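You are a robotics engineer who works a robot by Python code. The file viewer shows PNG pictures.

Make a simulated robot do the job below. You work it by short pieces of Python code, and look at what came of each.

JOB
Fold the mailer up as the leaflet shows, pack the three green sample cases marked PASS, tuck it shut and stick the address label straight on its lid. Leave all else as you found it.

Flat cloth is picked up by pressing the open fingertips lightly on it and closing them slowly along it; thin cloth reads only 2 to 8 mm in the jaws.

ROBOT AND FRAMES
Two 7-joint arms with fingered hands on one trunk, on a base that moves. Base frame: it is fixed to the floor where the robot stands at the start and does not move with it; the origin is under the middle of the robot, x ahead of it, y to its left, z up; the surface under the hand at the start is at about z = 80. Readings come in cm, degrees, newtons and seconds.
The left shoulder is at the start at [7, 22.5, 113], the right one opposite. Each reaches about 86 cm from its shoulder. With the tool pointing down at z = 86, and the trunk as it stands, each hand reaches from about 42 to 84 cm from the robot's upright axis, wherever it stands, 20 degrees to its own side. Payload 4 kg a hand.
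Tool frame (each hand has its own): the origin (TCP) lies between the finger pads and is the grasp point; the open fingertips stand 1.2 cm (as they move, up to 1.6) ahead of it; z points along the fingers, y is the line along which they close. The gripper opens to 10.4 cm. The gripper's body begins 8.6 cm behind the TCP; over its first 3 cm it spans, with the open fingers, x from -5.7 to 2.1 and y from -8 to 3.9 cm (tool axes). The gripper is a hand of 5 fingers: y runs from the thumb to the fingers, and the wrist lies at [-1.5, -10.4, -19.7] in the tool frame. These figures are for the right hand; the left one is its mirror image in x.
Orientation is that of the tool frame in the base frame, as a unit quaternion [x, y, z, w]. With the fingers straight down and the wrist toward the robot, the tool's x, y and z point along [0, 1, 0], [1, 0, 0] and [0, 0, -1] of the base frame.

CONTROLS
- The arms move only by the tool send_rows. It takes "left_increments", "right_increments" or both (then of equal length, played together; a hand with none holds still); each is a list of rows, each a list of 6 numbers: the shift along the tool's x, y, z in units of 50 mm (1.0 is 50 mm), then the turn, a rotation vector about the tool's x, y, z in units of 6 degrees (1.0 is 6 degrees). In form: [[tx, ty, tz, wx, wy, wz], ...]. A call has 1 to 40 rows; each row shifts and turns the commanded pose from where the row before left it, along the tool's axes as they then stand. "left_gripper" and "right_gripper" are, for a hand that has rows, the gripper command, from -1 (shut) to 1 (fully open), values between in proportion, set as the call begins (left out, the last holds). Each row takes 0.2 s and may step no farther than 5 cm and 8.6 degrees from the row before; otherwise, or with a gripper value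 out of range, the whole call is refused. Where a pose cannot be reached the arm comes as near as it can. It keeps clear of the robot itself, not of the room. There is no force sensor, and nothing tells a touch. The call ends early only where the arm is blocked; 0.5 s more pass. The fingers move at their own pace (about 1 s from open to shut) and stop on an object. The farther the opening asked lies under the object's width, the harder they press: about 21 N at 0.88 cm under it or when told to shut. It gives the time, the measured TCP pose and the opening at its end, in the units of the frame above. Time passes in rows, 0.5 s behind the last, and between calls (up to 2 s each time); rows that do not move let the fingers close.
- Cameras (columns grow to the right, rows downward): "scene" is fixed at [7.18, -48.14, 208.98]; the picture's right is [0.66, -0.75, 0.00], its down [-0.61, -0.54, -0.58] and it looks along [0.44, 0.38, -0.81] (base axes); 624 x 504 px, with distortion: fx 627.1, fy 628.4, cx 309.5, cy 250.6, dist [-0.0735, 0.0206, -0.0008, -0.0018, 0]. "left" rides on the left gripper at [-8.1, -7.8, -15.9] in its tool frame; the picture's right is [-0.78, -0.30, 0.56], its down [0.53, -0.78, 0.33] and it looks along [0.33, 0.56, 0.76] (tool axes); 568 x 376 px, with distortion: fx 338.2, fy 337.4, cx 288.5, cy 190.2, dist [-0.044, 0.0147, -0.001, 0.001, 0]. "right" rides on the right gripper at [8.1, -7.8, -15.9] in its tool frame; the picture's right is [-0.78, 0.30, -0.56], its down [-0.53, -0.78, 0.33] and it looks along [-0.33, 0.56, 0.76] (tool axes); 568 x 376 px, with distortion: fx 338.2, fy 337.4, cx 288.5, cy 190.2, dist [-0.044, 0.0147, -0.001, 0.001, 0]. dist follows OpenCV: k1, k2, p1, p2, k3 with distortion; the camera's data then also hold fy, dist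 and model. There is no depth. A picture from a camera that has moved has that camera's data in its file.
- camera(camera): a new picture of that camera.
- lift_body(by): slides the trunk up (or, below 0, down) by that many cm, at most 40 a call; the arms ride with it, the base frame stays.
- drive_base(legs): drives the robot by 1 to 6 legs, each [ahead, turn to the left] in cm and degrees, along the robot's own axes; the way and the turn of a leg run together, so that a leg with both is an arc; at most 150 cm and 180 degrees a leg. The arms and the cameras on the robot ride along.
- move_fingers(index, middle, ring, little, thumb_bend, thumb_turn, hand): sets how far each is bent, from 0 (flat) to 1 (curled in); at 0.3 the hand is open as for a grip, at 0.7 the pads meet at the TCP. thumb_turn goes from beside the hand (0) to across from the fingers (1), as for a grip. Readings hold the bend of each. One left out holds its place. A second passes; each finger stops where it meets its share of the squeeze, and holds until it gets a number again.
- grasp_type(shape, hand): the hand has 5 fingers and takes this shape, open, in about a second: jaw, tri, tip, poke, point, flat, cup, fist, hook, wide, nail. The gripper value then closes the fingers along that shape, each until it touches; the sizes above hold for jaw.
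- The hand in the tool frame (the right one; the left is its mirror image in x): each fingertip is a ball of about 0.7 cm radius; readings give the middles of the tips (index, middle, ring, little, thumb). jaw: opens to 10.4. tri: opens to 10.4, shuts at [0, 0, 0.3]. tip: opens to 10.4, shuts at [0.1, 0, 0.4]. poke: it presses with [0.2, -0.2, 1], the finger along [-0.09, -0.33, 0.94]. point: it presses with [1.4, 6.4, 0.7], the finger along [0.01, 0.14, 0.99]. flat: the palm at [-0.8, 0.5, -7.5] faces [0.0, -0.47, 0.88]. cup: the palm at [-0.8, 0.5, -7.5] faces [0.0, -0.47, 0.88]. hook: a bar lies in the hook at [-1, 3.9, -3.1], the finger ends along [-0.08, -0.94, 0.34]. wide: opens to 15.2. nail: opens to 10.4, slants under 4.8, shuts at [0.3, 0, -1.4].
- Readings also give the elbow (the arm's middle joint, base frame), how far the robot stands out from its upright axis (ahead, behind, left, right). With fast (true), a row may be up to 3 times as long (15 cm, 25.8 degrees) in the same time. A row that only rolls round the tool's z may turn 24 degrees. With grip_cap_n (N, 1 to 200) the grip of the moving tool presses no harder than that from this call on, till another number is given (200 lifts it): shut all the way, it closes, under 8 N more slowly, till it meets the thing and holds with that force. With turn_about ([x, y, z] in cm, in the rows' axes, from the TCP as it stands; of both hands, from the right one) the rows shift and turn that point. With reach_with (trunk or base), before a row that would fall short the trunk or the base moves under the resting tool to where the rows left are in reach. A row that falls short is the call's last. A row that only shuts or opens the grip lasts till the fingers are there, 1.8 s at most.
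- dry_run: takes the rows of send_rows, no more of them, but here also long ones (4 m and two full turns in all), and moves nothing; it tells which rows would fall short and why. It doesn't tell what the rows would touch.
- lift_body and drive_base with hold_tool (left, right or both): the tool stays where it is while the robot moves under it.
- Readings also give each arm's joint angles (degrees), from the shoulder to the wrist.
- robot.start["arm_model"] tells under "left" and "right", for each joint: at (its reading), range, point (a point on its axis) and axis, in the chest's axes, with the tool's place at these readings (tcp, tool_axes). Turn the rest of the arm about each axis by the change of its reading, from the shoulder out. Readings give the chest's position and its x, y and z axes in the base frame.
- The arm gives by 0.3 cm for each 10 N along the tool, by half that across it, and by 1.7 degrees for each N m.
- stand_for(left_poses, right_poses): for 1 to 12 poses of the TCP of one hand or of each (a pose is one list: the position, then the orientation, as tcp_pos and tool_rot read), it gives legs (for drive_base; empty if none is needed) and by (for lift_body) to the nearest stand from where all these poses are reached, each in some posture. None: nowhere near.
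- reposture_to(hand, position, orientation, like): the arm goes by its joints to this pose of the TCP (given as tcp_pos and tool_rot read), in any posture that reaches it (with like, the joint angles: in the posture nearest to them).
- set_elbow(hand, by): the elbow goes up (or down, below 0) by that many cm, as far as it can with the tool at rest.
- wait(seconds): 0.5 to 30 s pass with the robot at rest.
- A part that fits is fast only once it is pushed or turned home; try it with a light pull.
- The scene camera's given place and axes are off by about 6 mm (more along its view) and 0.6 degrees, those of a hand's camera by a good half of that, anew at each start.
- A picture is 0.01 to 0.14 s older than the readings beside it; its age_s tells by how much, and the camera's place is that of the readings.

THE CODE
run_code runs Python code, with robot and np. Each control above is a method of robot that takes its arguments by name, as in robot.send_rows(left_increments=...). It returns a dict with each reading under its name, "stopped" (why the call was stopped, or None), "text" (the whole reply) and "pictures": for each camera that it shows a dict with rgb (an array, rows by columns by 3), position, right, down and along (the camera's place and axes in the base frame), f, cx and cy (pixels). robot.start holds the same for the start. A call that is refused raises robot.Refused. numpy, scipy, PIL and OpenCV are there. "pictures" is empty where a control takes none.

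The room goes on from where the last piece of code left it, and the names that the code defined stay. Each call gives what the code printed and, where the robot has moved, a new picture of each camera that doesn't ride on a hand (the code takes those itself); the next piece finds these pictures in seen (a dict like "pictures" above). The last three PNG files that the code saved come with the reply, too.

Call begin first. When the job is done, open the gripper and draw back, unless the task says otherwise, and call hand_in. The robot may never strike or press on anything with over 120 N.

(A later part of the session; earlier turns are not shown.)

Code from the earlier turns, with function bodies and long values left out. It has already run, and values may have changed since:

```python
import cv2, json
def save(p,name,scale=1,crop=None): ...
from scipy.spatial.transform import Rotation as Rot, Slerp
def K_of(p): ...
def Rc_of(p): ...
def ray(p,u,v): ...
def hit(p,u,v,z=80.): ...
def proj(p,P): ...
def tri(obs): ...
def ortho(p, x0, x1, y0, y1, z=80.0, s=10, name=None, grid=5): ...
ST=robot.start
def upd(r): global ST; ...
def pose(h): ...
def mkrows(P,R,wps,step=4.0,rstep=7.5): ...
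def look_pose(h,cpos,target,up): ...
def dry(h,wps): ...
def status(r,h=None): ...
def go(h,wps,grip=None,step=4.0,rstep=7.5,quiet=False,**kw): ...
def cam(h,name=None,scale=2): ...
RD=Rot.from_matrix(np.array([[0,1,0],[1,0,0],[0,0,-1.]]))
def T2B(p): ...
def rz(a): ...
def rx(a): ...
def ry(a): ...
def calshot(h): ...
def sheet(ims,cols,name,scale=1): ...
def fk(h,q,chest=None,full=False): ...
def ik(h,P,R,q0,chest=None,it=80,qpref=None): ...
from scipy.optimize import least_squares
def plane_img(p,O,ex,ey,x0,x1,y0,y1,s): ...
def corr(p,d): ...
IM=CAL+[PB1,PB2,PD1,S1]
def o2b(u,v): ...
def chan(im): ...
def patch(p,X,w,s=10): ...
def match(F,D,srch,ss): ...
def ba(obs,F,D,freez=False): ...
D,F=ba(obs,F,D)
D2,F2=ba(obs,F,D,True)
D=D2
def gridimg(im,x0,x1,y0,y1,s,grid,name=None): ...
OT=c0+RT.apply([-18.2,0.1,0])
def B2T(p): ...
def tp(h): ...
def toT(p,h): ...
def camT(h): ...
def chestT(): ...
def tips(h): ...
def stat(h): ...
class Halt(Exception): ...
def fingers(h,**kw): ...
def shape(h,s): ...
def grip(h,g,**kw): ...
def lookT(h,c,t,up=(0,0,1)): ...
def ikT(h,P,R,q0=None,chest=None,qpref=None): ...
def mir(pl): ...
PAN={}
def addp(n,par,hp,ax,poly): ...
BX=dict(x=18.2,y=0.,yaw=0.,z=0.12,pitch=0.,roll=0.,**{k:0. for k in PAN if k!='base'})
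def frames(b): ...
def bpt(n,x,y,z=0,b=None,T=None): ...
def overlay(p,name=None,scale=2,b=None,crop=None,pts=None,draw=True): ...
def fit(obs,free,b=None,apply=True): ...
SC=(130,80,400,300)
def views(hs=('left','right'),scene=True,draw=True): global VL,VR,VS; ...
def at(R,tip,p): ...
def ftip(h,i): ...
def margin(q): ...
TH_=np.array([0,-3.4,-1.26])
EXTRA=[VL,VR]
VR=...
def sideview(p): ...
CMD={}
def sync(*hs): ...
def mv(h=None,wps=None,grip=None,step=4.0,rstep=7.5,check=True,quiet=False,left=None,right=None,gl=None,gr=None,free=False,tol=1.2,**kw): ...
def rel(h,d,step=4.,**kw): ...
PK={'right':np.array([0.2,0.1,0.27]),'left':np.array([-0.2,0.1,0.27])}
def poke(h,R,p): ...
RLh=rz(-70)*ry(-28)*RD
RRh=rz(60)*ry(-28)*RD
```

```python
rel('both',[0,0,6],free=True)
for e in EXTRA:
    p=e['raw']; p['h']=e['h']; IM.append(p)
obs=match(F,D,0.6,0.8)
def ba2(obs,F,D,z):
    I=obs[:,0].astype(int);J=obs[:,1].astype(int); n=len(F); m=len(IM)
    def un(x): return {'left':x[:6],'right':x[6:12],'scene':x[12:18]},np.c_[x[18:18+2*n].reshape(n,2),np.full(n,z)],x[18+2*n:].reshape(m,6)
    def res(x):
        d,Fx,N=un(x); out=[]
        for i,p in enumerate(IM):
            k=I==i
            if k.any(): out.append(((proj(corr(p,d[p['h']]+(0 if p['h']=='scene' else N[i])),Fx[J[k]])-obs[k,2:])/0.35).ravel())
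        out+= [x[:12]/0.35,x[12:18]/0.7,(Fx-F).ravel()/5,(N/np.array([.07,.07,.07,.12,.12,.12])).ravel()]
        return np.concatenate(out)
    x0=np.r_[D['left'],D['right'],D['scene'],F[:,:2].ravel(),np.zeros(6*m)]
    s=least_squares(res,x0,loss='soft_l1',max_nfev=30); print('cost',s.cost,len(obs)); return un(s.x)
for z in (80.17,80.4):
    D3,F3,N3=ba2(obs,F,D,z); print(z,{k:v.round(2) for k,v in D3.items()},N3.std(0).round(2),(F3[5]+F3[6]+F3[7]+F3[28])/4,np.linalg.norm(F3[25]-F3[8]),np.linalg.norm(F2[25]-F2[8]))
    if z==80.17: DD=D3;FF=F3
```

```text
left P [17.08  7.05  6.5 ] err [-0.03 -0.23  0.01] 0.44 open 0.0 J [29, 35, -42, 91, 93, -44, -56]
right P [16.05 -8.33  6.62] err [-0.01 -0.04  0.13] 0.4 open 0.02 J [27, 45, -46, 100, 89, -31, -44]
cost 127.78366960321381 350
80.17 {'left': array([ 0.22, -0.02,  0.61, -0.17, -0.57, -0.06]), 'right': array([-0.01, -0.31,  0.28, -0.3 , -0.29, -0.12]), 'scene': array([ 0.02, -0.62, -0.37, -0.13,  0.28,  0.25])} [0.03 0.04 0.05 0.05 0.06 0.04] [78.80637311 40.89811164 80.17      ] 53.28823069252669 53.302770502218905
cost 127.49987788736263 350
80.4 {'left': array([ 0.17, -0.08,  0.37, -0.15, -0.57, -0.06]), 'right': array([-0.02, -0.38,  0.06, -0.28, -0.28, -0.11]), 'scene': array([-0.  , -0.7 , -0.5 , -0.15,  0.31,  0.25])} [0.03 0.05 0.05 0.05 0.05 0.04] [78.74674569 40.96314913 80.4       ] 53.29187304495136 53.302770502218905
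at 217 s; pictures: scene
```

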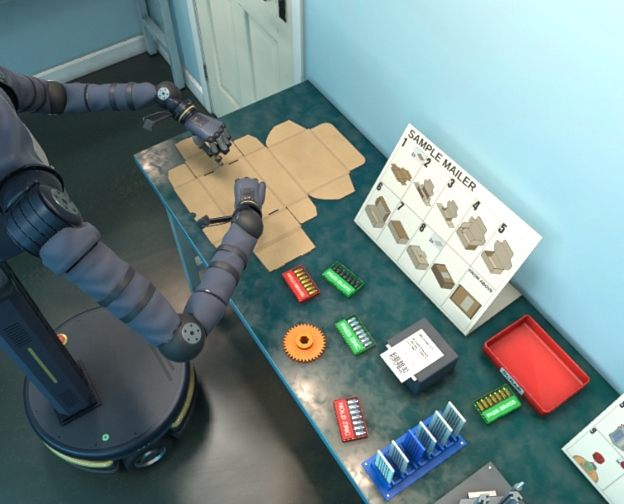

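```python
D=DD; OT=OT+np.array([0.12,0,0]); OT[2]=80.0; sync()
BX['z']=0.1; BX['x']=18.35
RL0=rz(-10)*RD; RR0=rz(10)*RD
mv(left=[poke('left',RL0,[27,23,6])],right=[poke('right',RR0,[27,-23,6])],free=True)
mv(left=[poke('left',RL0,[27,23,2])],right=[poke('right',RR0,[27,-23,2])],free=True)
mv(left=[poke('left',RL0,[27,23,0.85])],right=[poke('right',RR0,[27,-23,0.85])],step=0.4)
rel('both',[-3.5,0,0],step=0.5)
print(tips('left')[0].round(2),tips('right')[0].round(2),ftip('left',0),ftip('right',0))
views(hs=('right',))
```

```text
left P [27.23 23.36  6.25] err [ 0.29  0.14 -0.02] 0.53 open 0.0 J [39, 34, -40, 86, 35, -64, 22]
right P [ 27.04 -23.29   6.13] err [ 0.1  -0.08 -0.14] 0.41 open 0.02 J [40, 38, -42, 86, 38, -62, 22]
left P [27.18 23.34  2.31] err [0.24 0.13 0.04] 0.29 open 0.0 J [37, 32, -41, 82, 33, -59, 22]
right P [ 27.06 -23.12   2.21] err [ 0.12  0.1  -0.06] 0.24 open 0.02 J [37, 36, -42, 82, 37, -57, 20]
left P [26.86 23.16  1.18] err [-0.07 -0.05  0.06] 0.29 open 0.0 J [36, 32, -41, 82, 32, -58, 22]
right P [ 26.92 -23.11   1.14] err [-0.01  0.1   0.02] 0.31 open 0.02 J [36, 35, -43, 81, 36, -56, 20]
left P [23.34 23.3   1.21] err [-0.1   0.08  0.09] 0.36 open 0.0 J [31, 36, -42, 90, 30, -59, 27]
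right P [ 23.44 -23.07   1.22] err [0.   0.14 0.1 ] 0.6 open 0.02 J [32, 40, -43, 89, 34, -56, 25]
[23.54 23.1   0.77] [ 23.36 -22.91   0.91] [-0.16  0.23  0.44] [ 0.17 -0.05  0.31]
at 223 s; pictures: scene, s.png, r.png
```

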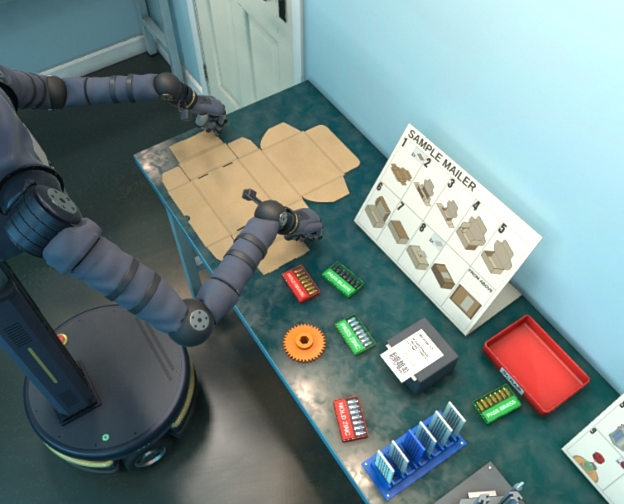

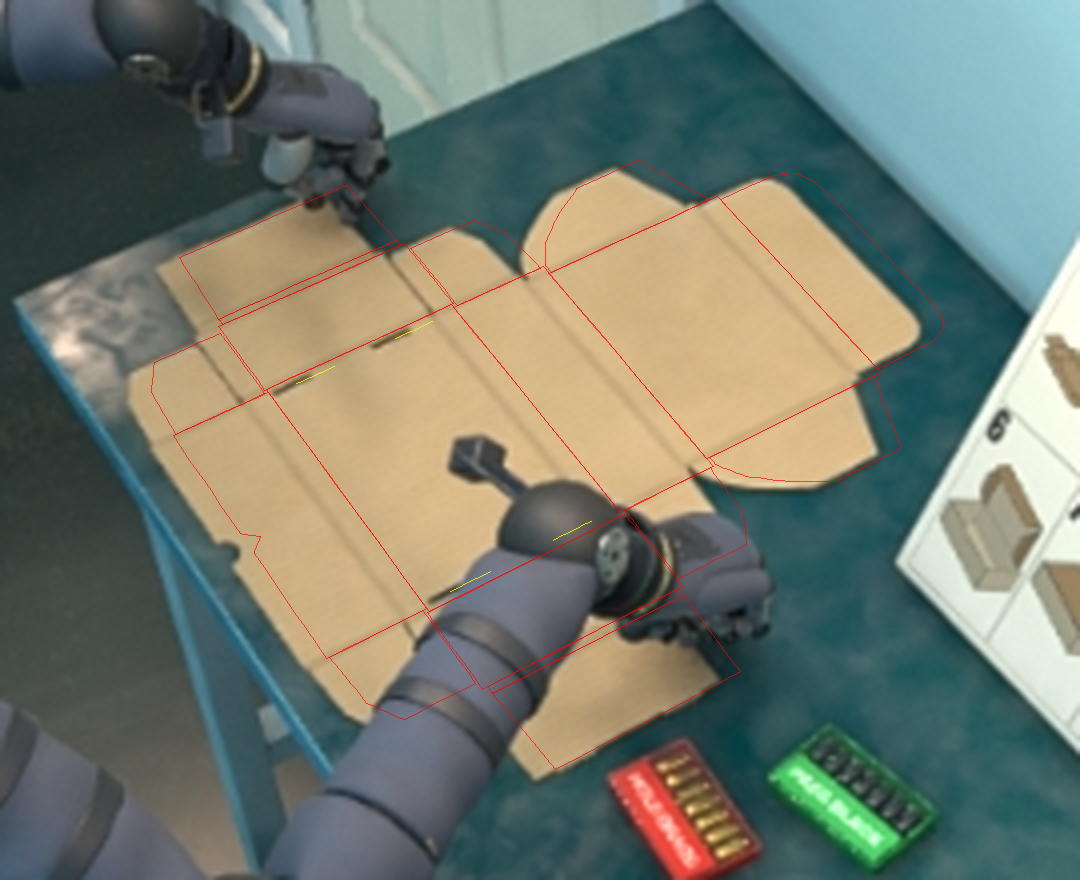

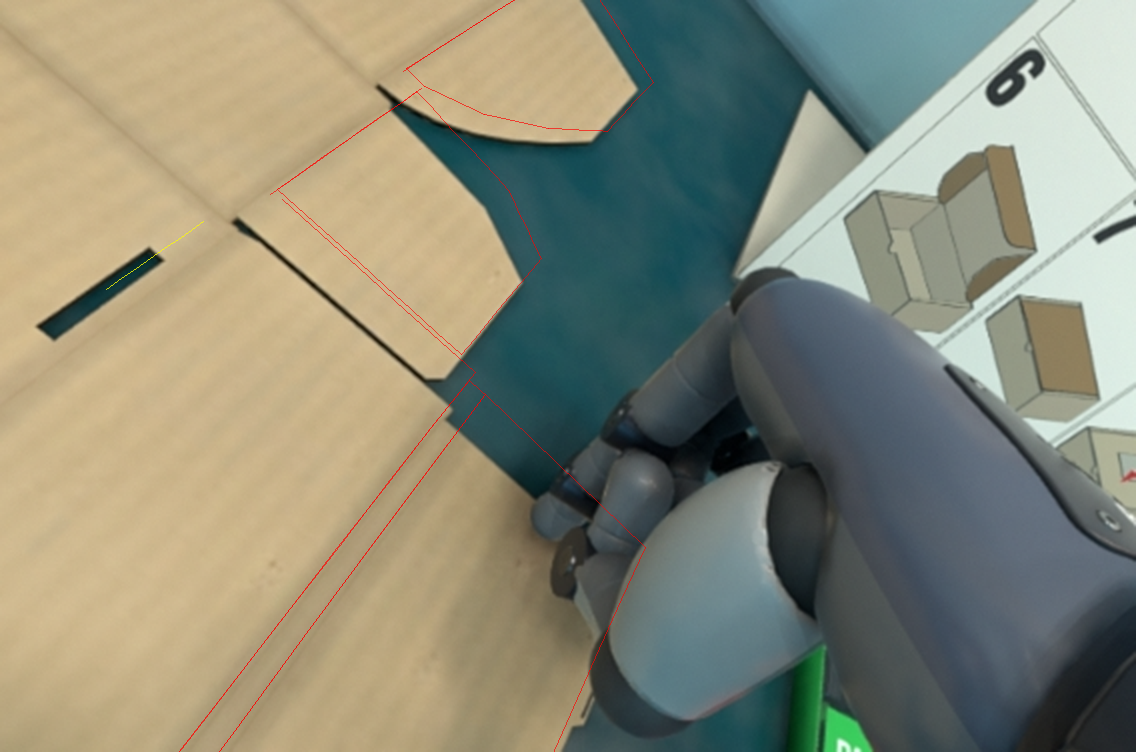

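```python
rel('both',[-5.2,0,0],step=0.6)
rel('both',[0.7,0,0.3]); rel('both',[0,0,7],free=True)
from matplotlib.path import Path as MPath
```

```text
left P [18.15 23.23  1.12] err [-0.09  0.02  0.  ] 0.41 open 0.0 J [24, 41, -40, 102, 27, -61, 32]
right P [ 18.3  -23.13   1.18] err [0.06 0.08 0.06] 0.43 open 0.02 J [25, 45, -41, 101, 31, -58, 31]
left P [18.67 23.19  1.29] err [-0.27 -0.02 -0.13] 0.26 open 0.0 J [25, 40, -40, 101, 28, -61, 32]
right P [ 19.16 -23.06   1.5 ] err [0.22 0.15 0.08] 0.38 open 0.02 J [26, 44, -41, 100, 32, -58, 30]
left P [18.75 23.13  8.48] err [-0.19 -0.08  0.06] 0.26 open 0.0 J [30, 43, -38, 108, 33, -71, 32]
right P [ 19.12 -23.13   8.54] err [0.18 0.08 0.12] 0.47 open 0.02 J [31, 47, -38, 107, 37, -68, 31]
Traceback (most recent call last):
  File "code32", line 4, in <module>
    from matplotlib.path import Path as MPath
ModuleNotFoundError: No module named 'matplotlib'
at 228 s; pictures: scene
```

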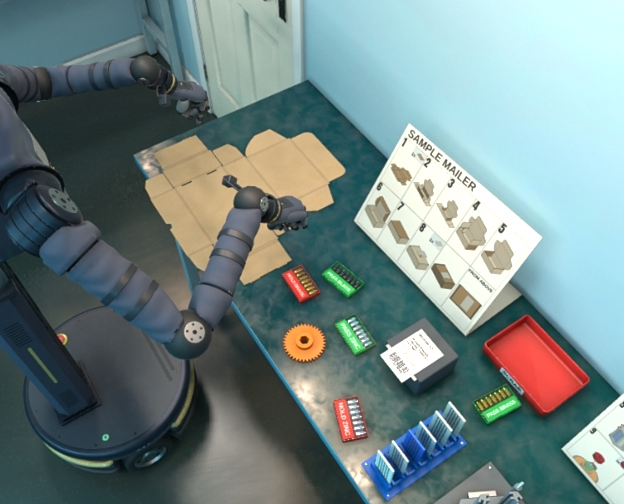

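```python
from scipy.ndimage import map_coordinates
def inpoly(poly,Q):
    x,y=Q[:,0],Q[:,1]; ins=np.zeros(len(Q),bool); n=len(poly)
    for i in range(n):
        x1,y1=poly[i,:2];x2,y2=poly[(i+1)%n,:2]
        if y1!=y2: ins^=((y1>y)!=(y2>y))&(x<(x2-x1)*(y-y1)/(y2-y1)+x1)
    return ins
def visible(o,W,T,eps=0.5):
    vis=np.ones(len(W),bool); Dv=W-o; L=np.linalg.norm(Dv,axis=1)
    for n,(par,hp,ax,poly) in PAN.items():
        R,t=T[n]; ol=R.T@(o-t); dl=Dv@R
        with np.errstate(all='ignore'): s=-ol[2]/dl[:,2]
        Q=ol+dl*s[:,None]; vis&=~((s>0)&(s<1-eps/L)&inpoly(poly,Q))
    return vis
ES=[]
for n,(par,hp,ax,poly) in PAN.items():
    for i in range(len(poly)):
        A,B_=poly[i],poly[(i+1)%len(poly)]; L=np.linalg.norm(B_-A)
        if L<1.8: continue
        k=int(L/0.9)
        for j in range(k): ES.append((n,A+(B_-A)*(0.1+0.8*(j+.5)/k),(B_-A)/L))
ESn=np.array([e[0] for e in ES]);ESp=np.array([e[1] for e in ES]);ESd=np.array([e[2] for e in ES])
def espts(b):
    T=frames(b); W=np.zeros_like(ESp);Dd=W.copy()
    for n in PAN:
        k=ESn==n; R,t=T[n]; W[k]=ESp[k]@R.T+t; Dd[k]=ESd[k]@R.T
    return W,Dd,T
def iscard(c): return (c[...,0]>c[...,2]*1.13+3)&(c[...,1]>c[...,2]*1.04)&(c[...,0]<c[...,1]*1.45)&(c[...,0]>45)
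def istable(c): return (c[...,1]>c[...,0]*1.25+4)
def efit(ps,free,rads=(1.5,0.8,0.5,0.3),only=None,apply=True,inner=True):
    b=dict(BX)
    for rad in rads:
        W,Dd,T=espts(b); M=[]
        for p in ps:
            im=cv2.GaussianBlur(p['rgb'].astype(np.float32),(0,0),0.7); H,Wd=im.shape[:2]
            uv=proj(p,W); tg=proj(p,W+0.1*Dd)-uv; nn=np.c_[-tg[:,1],tg[:,0]]/(np.linalg.norm(tg,axis=1)[:,None]+1e-9)
            ppc=p['f']/np.linalg.norm(W-p['position'],axis=1)
            ok=visible(p['position'],W,T)&(uv[:,0]>4)&(uv[:,0]<Wd-4)&(uv[:,1]>4)&(uv[:,1]<H-4)
            if only: ok&=np.isin(ESn,only)
            ids=[];tgt=[]
            for i in np.where(ok)[0]:
                rr=max(2.,rad*ppc[i]); s=np.arange(-rr-3,rr+3.01,0.5); xy=uv[i]+s[:,None]*nn[i]
                c=np.stack([map_coordinates(im[...,k],[xy[:,1],xy[:,0]],order=1,mode='nearest') for k in range(3)],1)
                g=np.linalg.norm(c[7:-5]-c[5:-7],axis=1); a,bb=c[:-12],c[12:]; sc=s[6:-6]
                ca,cb=iscard(a),iscard(bb)
                w=np.where((ca&istable(bb))|(cb&istable(a)),1.,np.where(ca&cb,1.5*inner,np.where(ca|cb,0.25,0)))
                gg=np.minimum(g,60+0.1*g)*w*np.exp(-0.5*(sc/rr)**2)
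                gg[1:-1]*=(g[1:-1]>=g[2:])&(g[1:-1]>=g[:-2]); gg[0]=gg[-1]=0
                j=gg.argmax()
                if gg[j]>10: ids.append(i); tgt.append(uv[i]+sc[j]*nn[i])
            if ids: M.append((p,np.array(ids),np.array(tgt),nn[ids],ppc[ids]))
        x0=np.array([b[k] for k in free])
        def res(x):
            bb=dict(b); bb.update(zip(free,x)); W2=espts(bb)[0]
            return np.concatenate([((proj(p,W2[i])-t)*n_).sum(1)/np.maximum(1,0.12*pp) for p,i,t,n_,pp in M]+[0.02*(x-x0)])
        s=least_squares(res,x0,loss='cauchy',f_scale=max(1,rad*2)); b.update(zip(free,map(float,s.x)))
    print({k:round(b[k],2) for k in free},'n',[len(m[1]) for m in M],'med',np.median(np.abs(s.fun)).round(2))
    if apply: BX.update(b)
    return b
def show(hs=('left','right'),scene=True,draw=True):
    if scene: overlay(VS,'s.png',4,crop=SC,draw=draw)
    if 'left' in hs: overlay(VL,'l.png',2,draw=draw)
    if 'right' in hs: overlay(VR,'r.png',2,draw=draw)
SC=(110,70,390,300)
BX['x']=11.4; views(); efit([VS,VL,VR],['x','y','yaw']); show(('right',))
```

```text
{'x': 11.42, 'y': -0.02, 'yaw': 0.0} n [558, 119, 87] med 0.56
at 228 s; pictures: l.png, s.png, r.png
```

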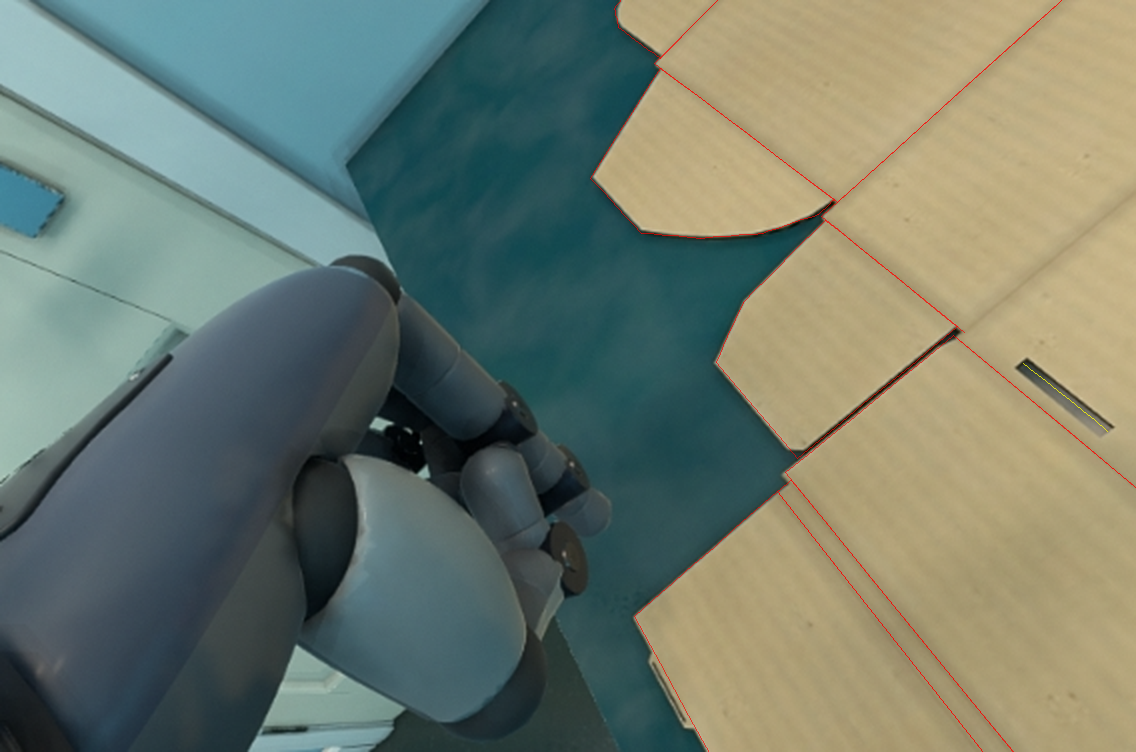

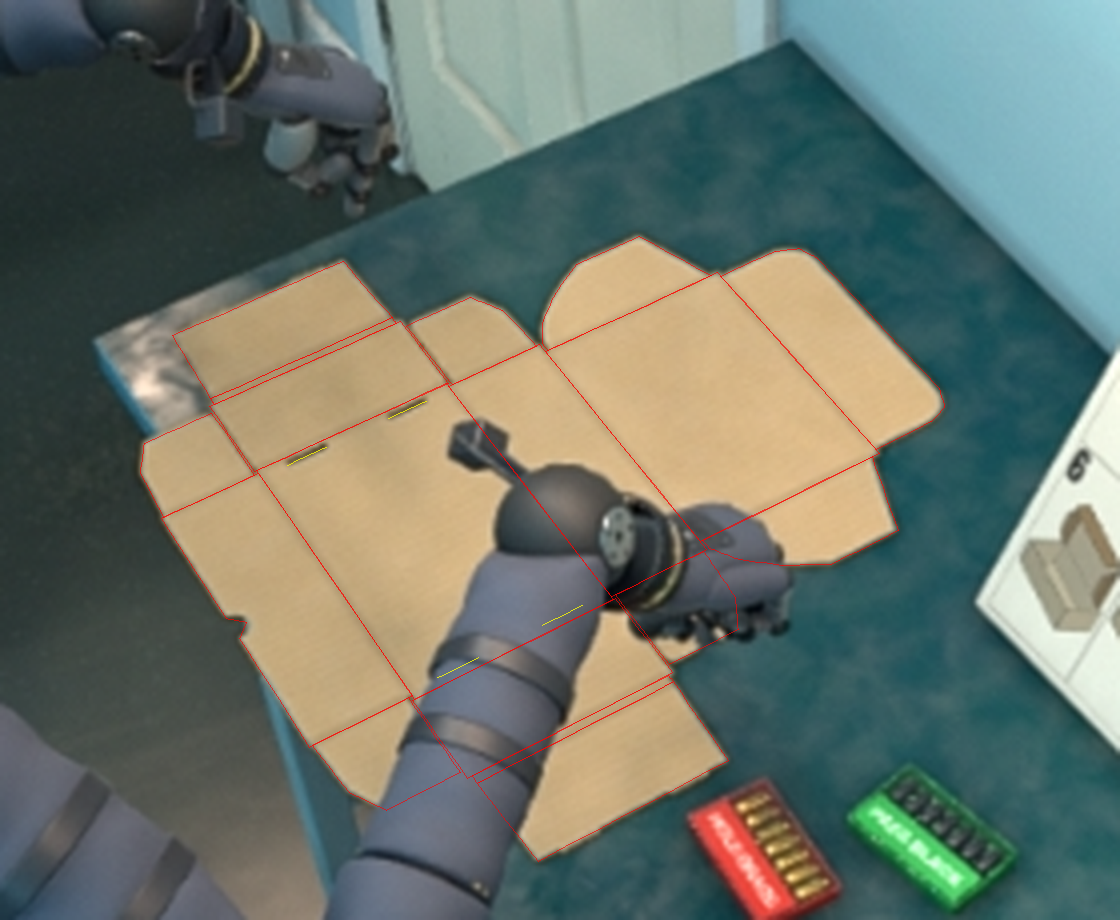

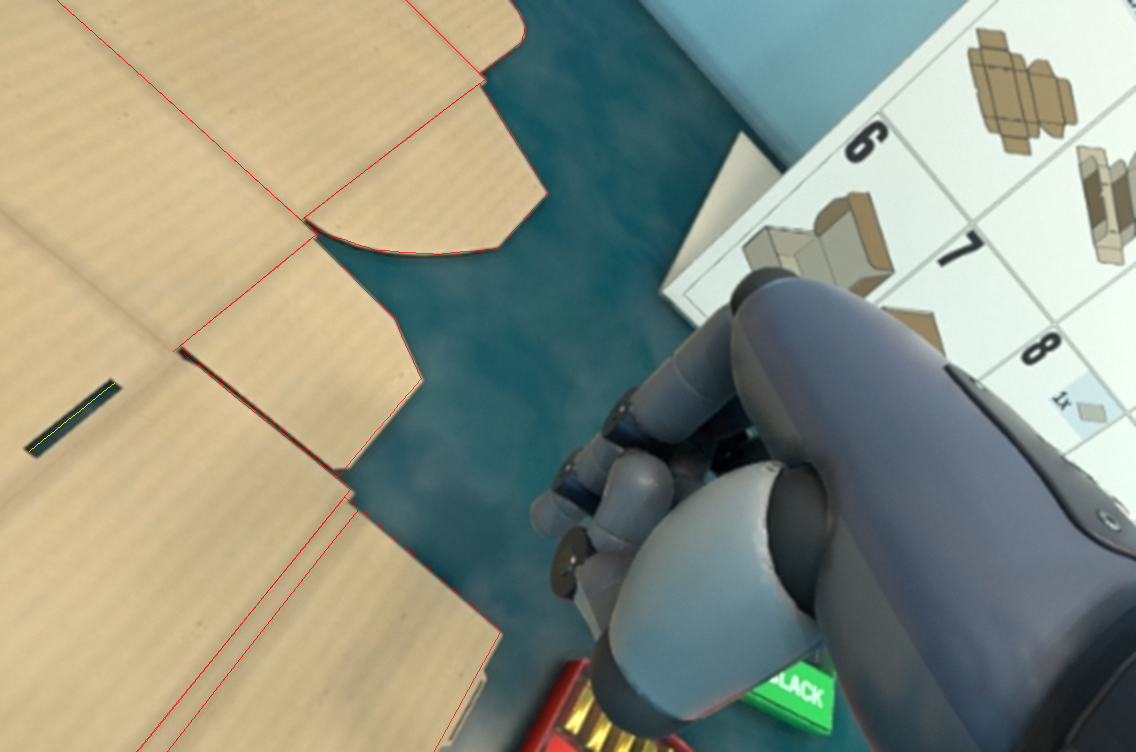

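```python
RLh=rz(-75)*ry(-20)*RD
mv('left',[poke('left',RLh,[15.5,7,6]),poke('left',RLh,[15.5,7,2])],free=True)
mv('left',[poke('left',RLh,[15.5,7,0.6])],step=0.4)
RN=rz(15)*ry(-30)*RD
mv('right',[(at(RN,TH_,[-5.5,-5,8]),RN)],free=True)
shape('right','nail'); grip('right',0.0); upd(robot.wait(seconds=1)); print(ST['right_fingertips'])
mv('right',[(at(RN,TH_,[-5.5,-5,-1.15]),RN,2)],free=True)
mv('right',[(at(RN,TH_,[-2.3,-5,-1.15]),RN,1)])
def pan_pt(n,x,y,off,**ang):
    b=dict(BX); b.update(ang); return bpt(n,x,y,off,b=b)
mv('right',[(at(RN,TH_,pan_pt('F',-13.7,-5,-0.8,F=a)),RN) for a in range(0,46,5)])
BX['F']=45; views(); efit([VS,VL,VR],['x','y','yaw','F']); show()
```

```text
left P [15.54  7.18  2.09] err [-0.1  -0.05 -0.13] 0.2 open 0.0 J [32, 34, -49, 87, 91, -47, -58]
left P [15.64  7.13  1.07] err [-0.01 -0.1   0.25] 0.49 open 0.0 J [32, 33, -49, 85, 92, -47, -61]
right P [-2.14 -3.99  8.33] err [-0.09  0.08 -0.28] 0.42 open 0.02 J [-10, 33, -57, 138, -45, -62, 57]
[[0.04, 3.28, -1.04], [-0.72, -0.34, -4.68], [-2.53, -0.71, -5.55], [-3.68, -0.88, -6.21], [0.07, -3.44, -1.21]]
right P [-2.08 -3.92 -0.66] err [-0.03  0.16 -0.12] 0.2 open 5.22 J [-12, 32, -57, 121, -57, -50, 74]
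right P [ 1.2  -4.09 -0.54] err [ 0.04 -0.01  0.  ] 0.29 open 5.22 J [-8, 32, -56, 120, -51, -49, 71]
right P [ 2.1  -4.2   4.51] err [-0.36 -0.11 -0.09] 0.38 open 5.09 J [-5, 33, -56, 128, -42, -55, 63]
{'x': 11.67, 'y': 0.24, 'yaw': 0.1, 'F': 47.65} n [535, 151, 227] med 0.8
at 244 s; pictures: scene, s.png, l.png, r.png
```

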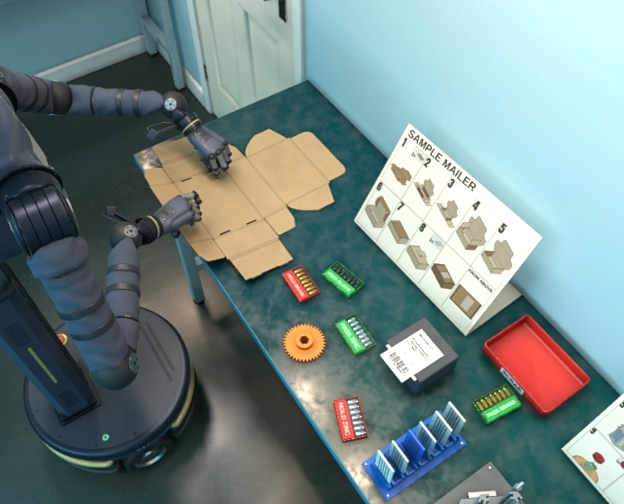

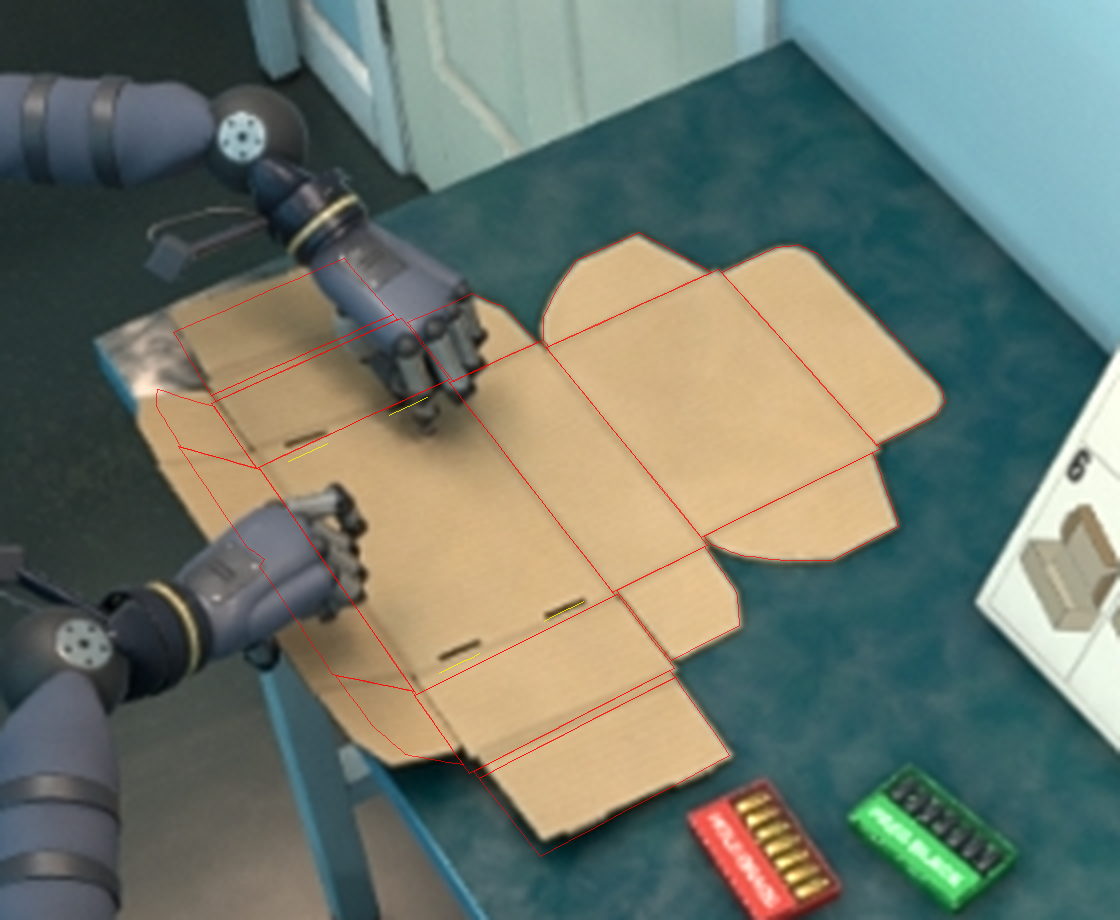

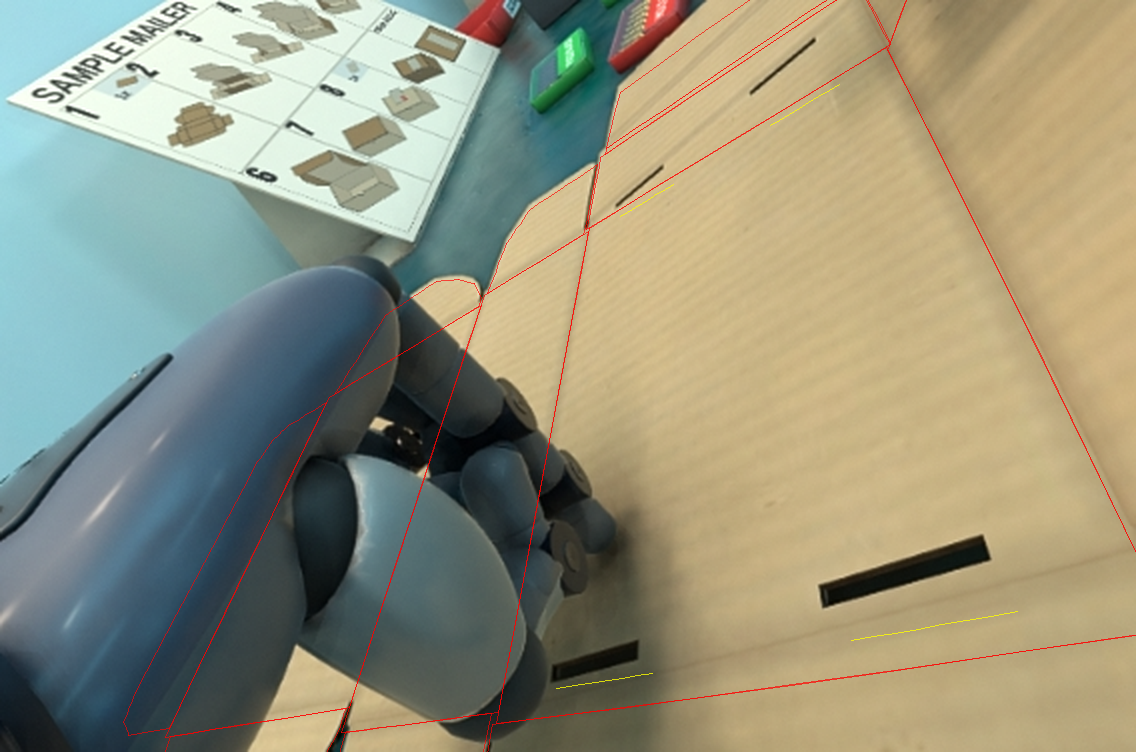

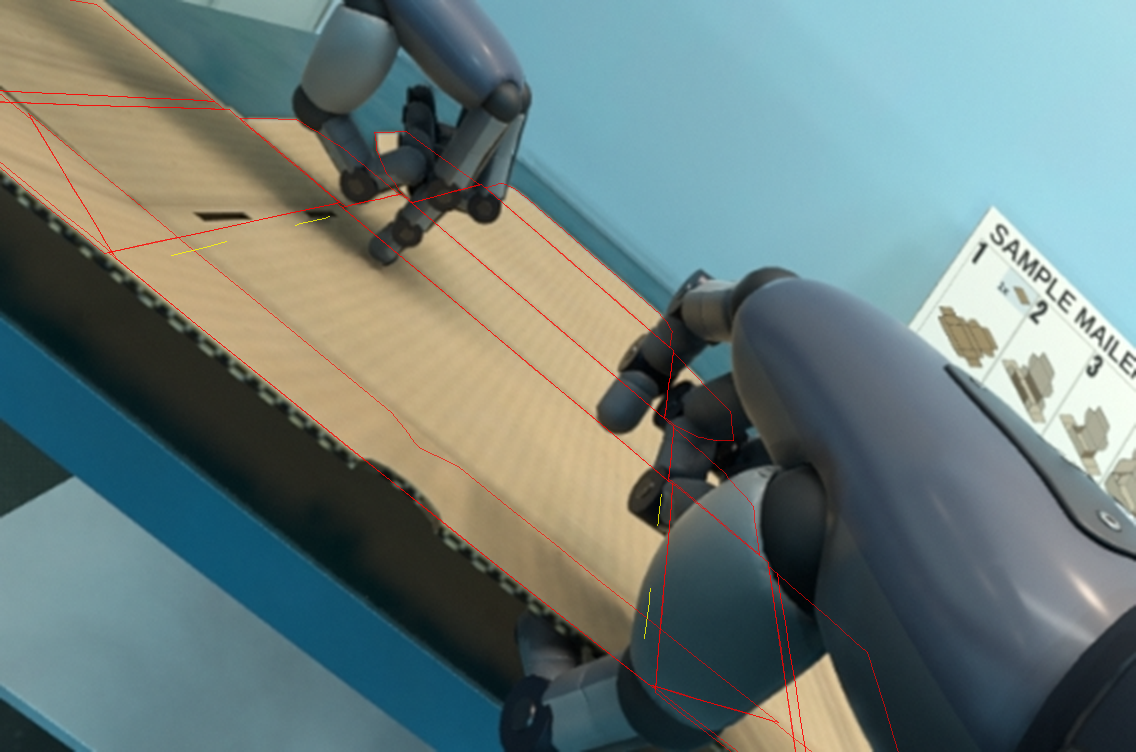

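```python
print(tp('left')[0]-CMD['left'][0],ftip('left',0),tips('left')[0],ST['left_bend']); print(tp('right')[0]-CMD['right'][0],ftip('right',4))
BX.update(x=11.6,y=0,z=1.0,pitch=7,B=7,F=18)
efit([VS,VL,VR],['x','y','z','yaw','pitch','B','F'],rads=(1,0.6,0.4,0.3)); show(('right',))
```

```text
[ 0.30305491 -0.12723616  0.89048501] [-0.43 -0.7   0.03] [15.36520107  7.61287565  1.431303  ] [0.74, 0.93, 0.95, 0.96, 1.0, 1.0]
[-0.35514096 -0.11202284 -0.08789529] [ 0.11 -3.47 -1.36]
{'x': 11.7, 'y': -0.34, 'z': 1.31, 'yaw': 0.62, 'pitch': 7.77, 'B': 7.48, 'F': 16.09} n [606, 253, 313] med 0.52
at 244 s; pictures: s.png, r.png
```

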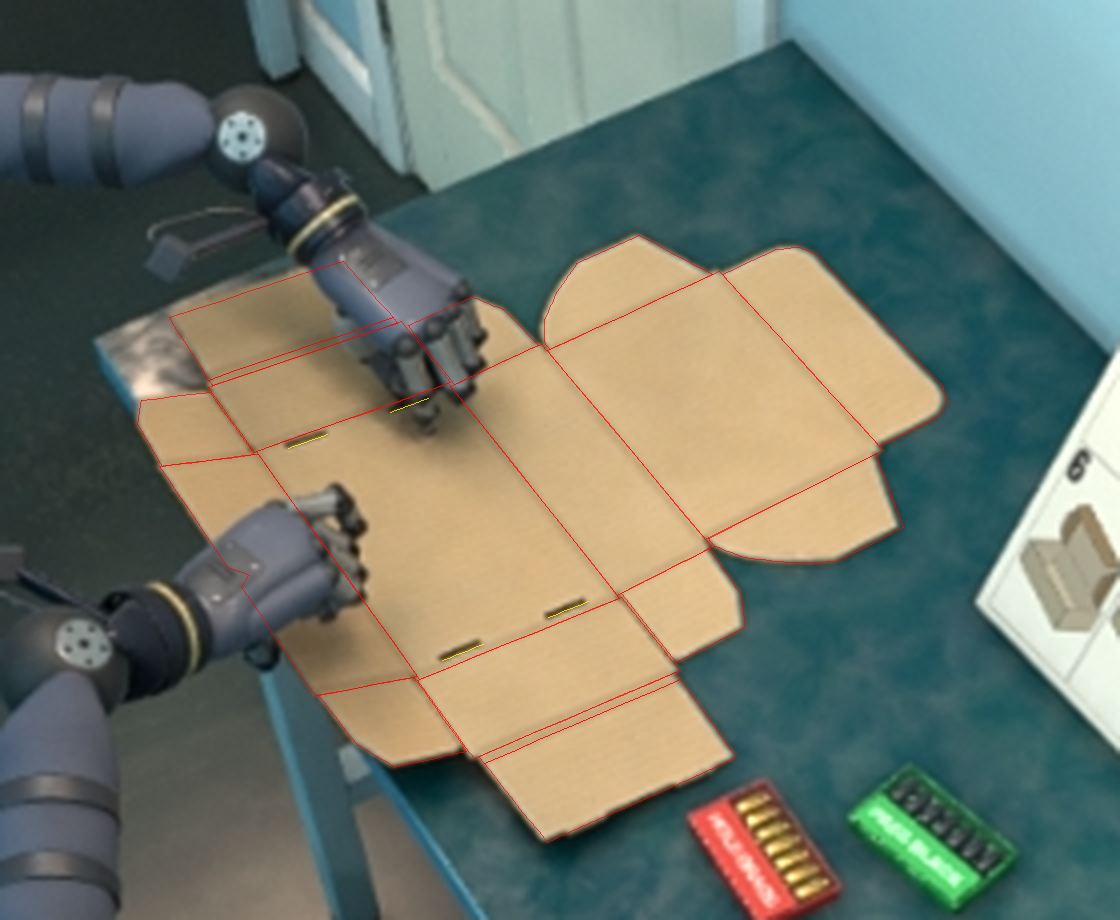

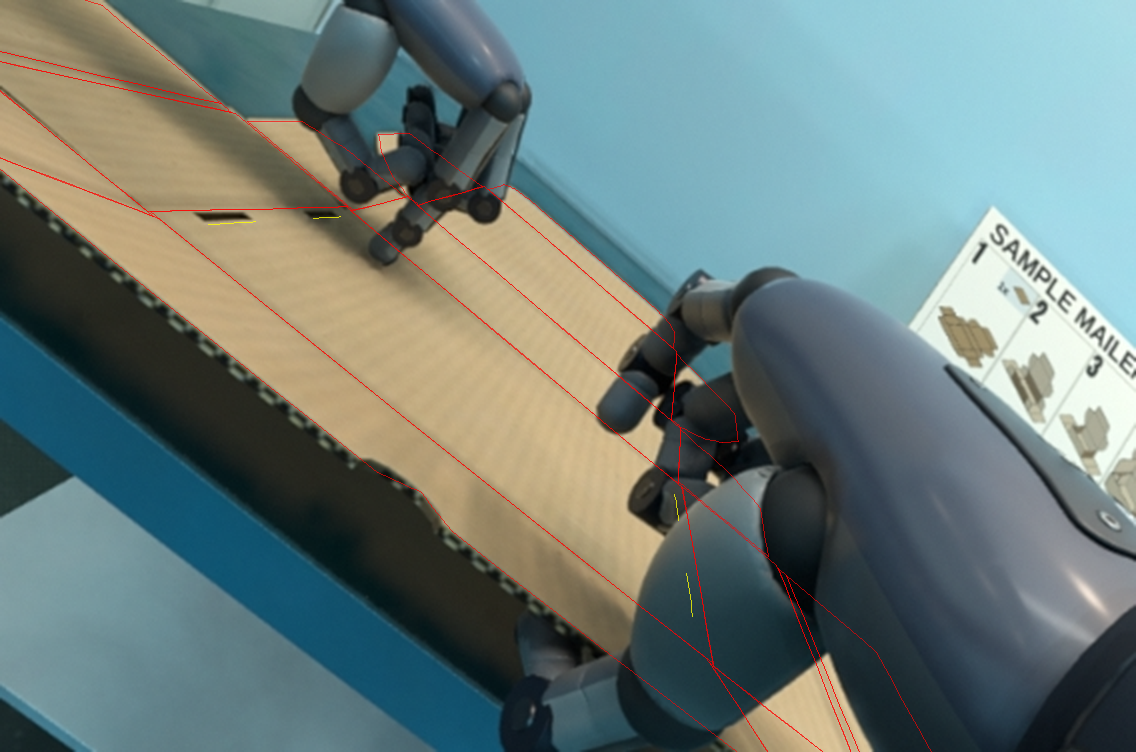

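```python
BX.update(x=11.42,y=0,z=0.1,yaw=0,pitch=0,B=0,F=0)
mv('right',[(at(RN,TH_,pan_pt('F',-13.7,-5,-1.0,F=a)),RN) for a in range(40,-1,-8)])
rel('left',[0,0,2])
views(); efit([VS,VL,VR],['x','y','yaw','F']); show(('right',))
```

```text
right P [ 1.26 -4.2  -0.2 ] err [ 0.09 -0.12  0.09] 0.29 open 5.21 J [-9, 32, -55, 120, -50, -49, 71]
left P [15.39  7.29  2.81] err [-0.26  0.06 -0.01] 0.47 open 0.0 J [32, 34, -49, 88, 90, -47, -57]
{'x': 11.73, 'y': -0.13, 'yaw': 0.1, 'F': 3.03} n [648, 208, 223] med 0.52
at 247 s; pictures: scene, l.png, s.png, r.png
```

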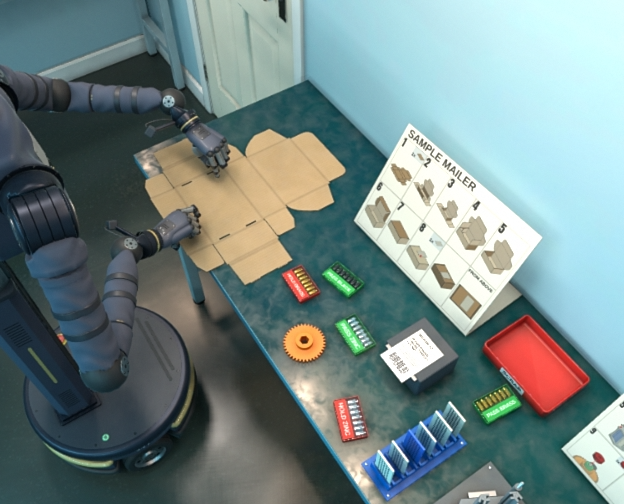

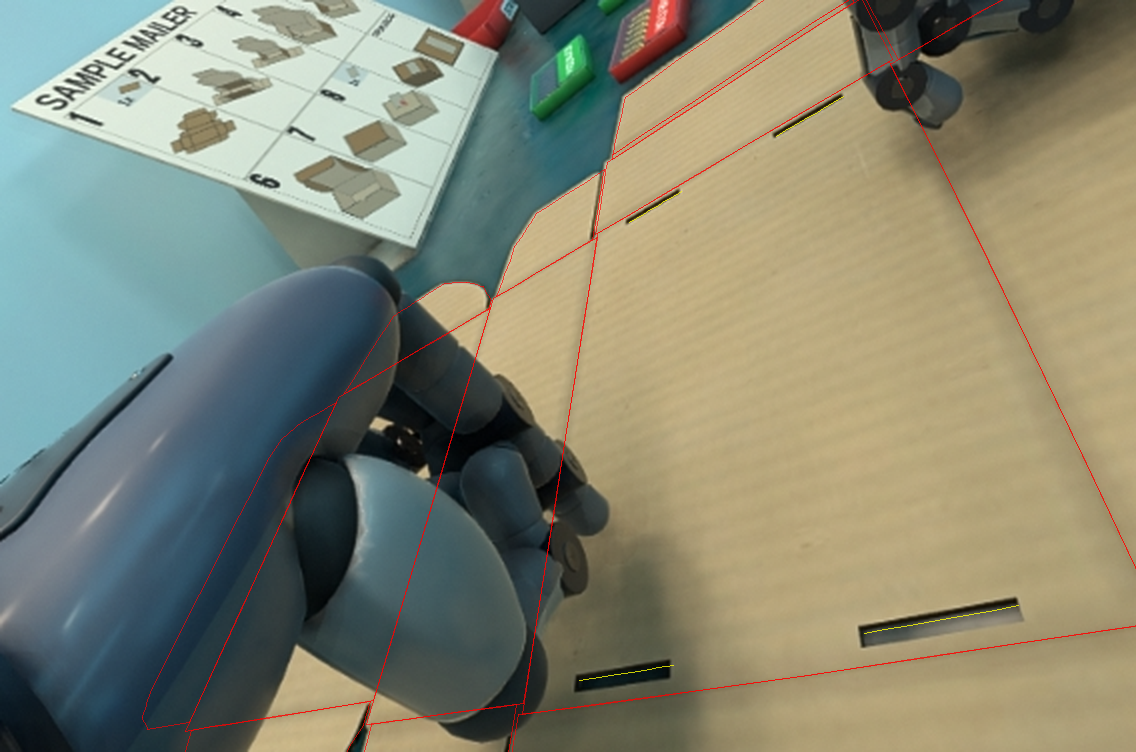

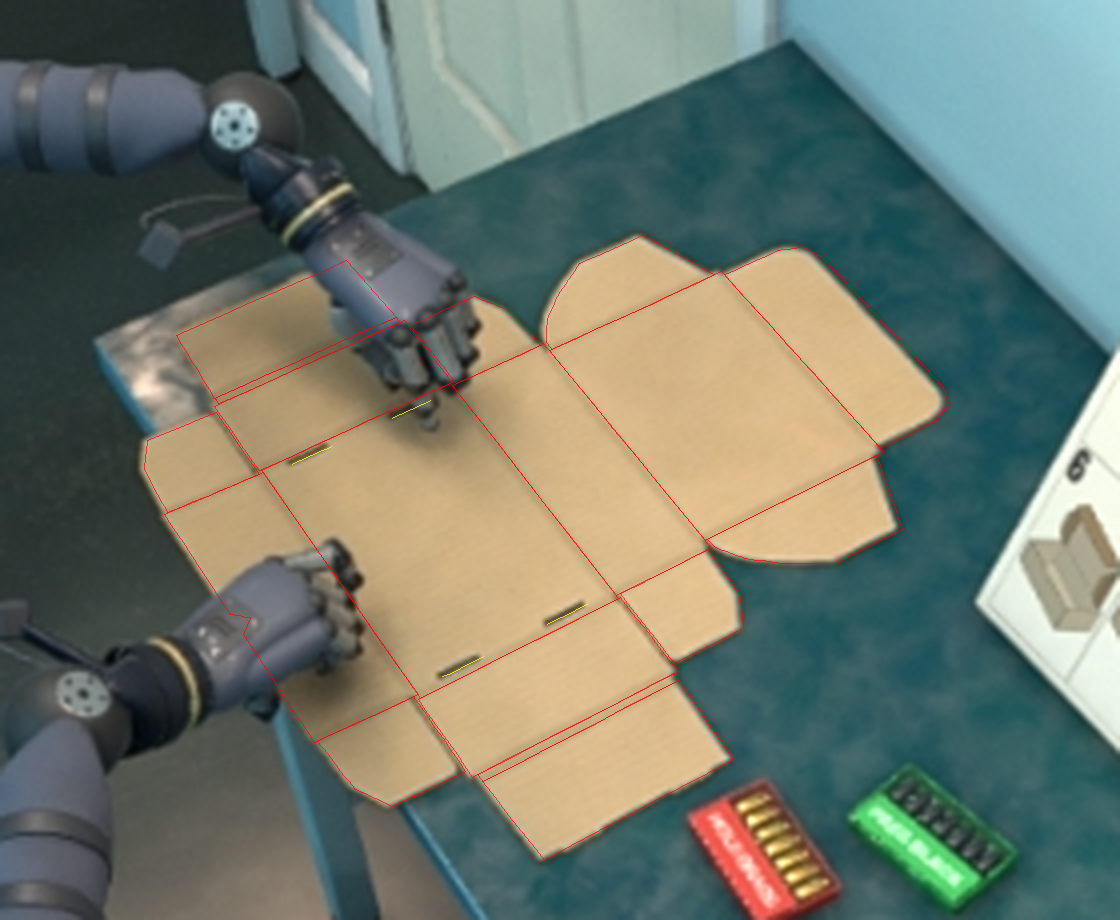

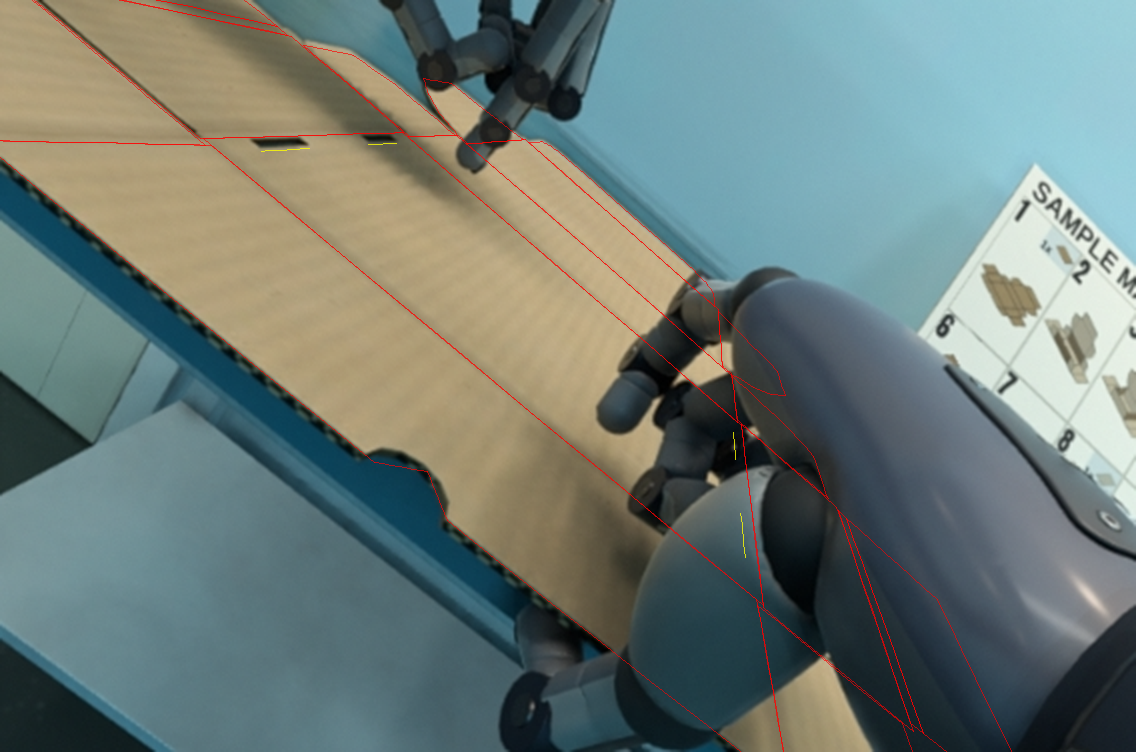

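```python
RLh=rz(-85)*ry(-15)*RD
mv('left',[poke('left',RLh,[10.3,6,2.2])],free=True)
mv('left',[poke('left',RLh,[10.3,6,0.5])],step=0.4)
def arcF(angs,t=6.2): return [(at(RN,TH_,pan_pt('F',-7.4-t,-5,-0.8,F=a)),RN) for a in angs]
mv('right',arcF(range(0,46,5))); print(tp('left')[0]-CMD['left'][0])
mv('right',arcF(range(50,91,5))); print(tp('left')[0]-CMD['left'][0])
BX['F']=88; views(); efit([VS,VL,VR],['x','y','yaw','F']); show()
```

```text
left P [10.35  6.12  2.4 ] err [-0.14 -0.07 -0.03] 0.27 open 0.0 J [33, 35, -53, 94, 88, -54, -56]
left P [10.54  6.16  1.13] err [ 0.06 -0.02  0.4 ] 0.41 open 0.0 J [32, 34, -53, 92, 88, -53, -58]
right P [ 2.88 -4.2   4.48] err [ 0.03  0.03 -0.05] 0.52 open 5.1 J [-4, 33, -55, 127, -41, -54, 63]
[-0.03165409 -0.06837654  0.67508193]
right P [ 6.88 -4.15  6.98] err [-0.12  0.07  0.07] 0.35 open 5.11 J [4, 32, -53, 127, -31, -57, 58]
[ 0.12687473 -0.00381172  0.51508193]
{'x': 12.48, 'y': -0.66, 'yaw': 4.53, 'F': 80.57} n [507, 260, 184] med 0.63
at 253 s; pictures: scene, s.png, l.png, r.png
```

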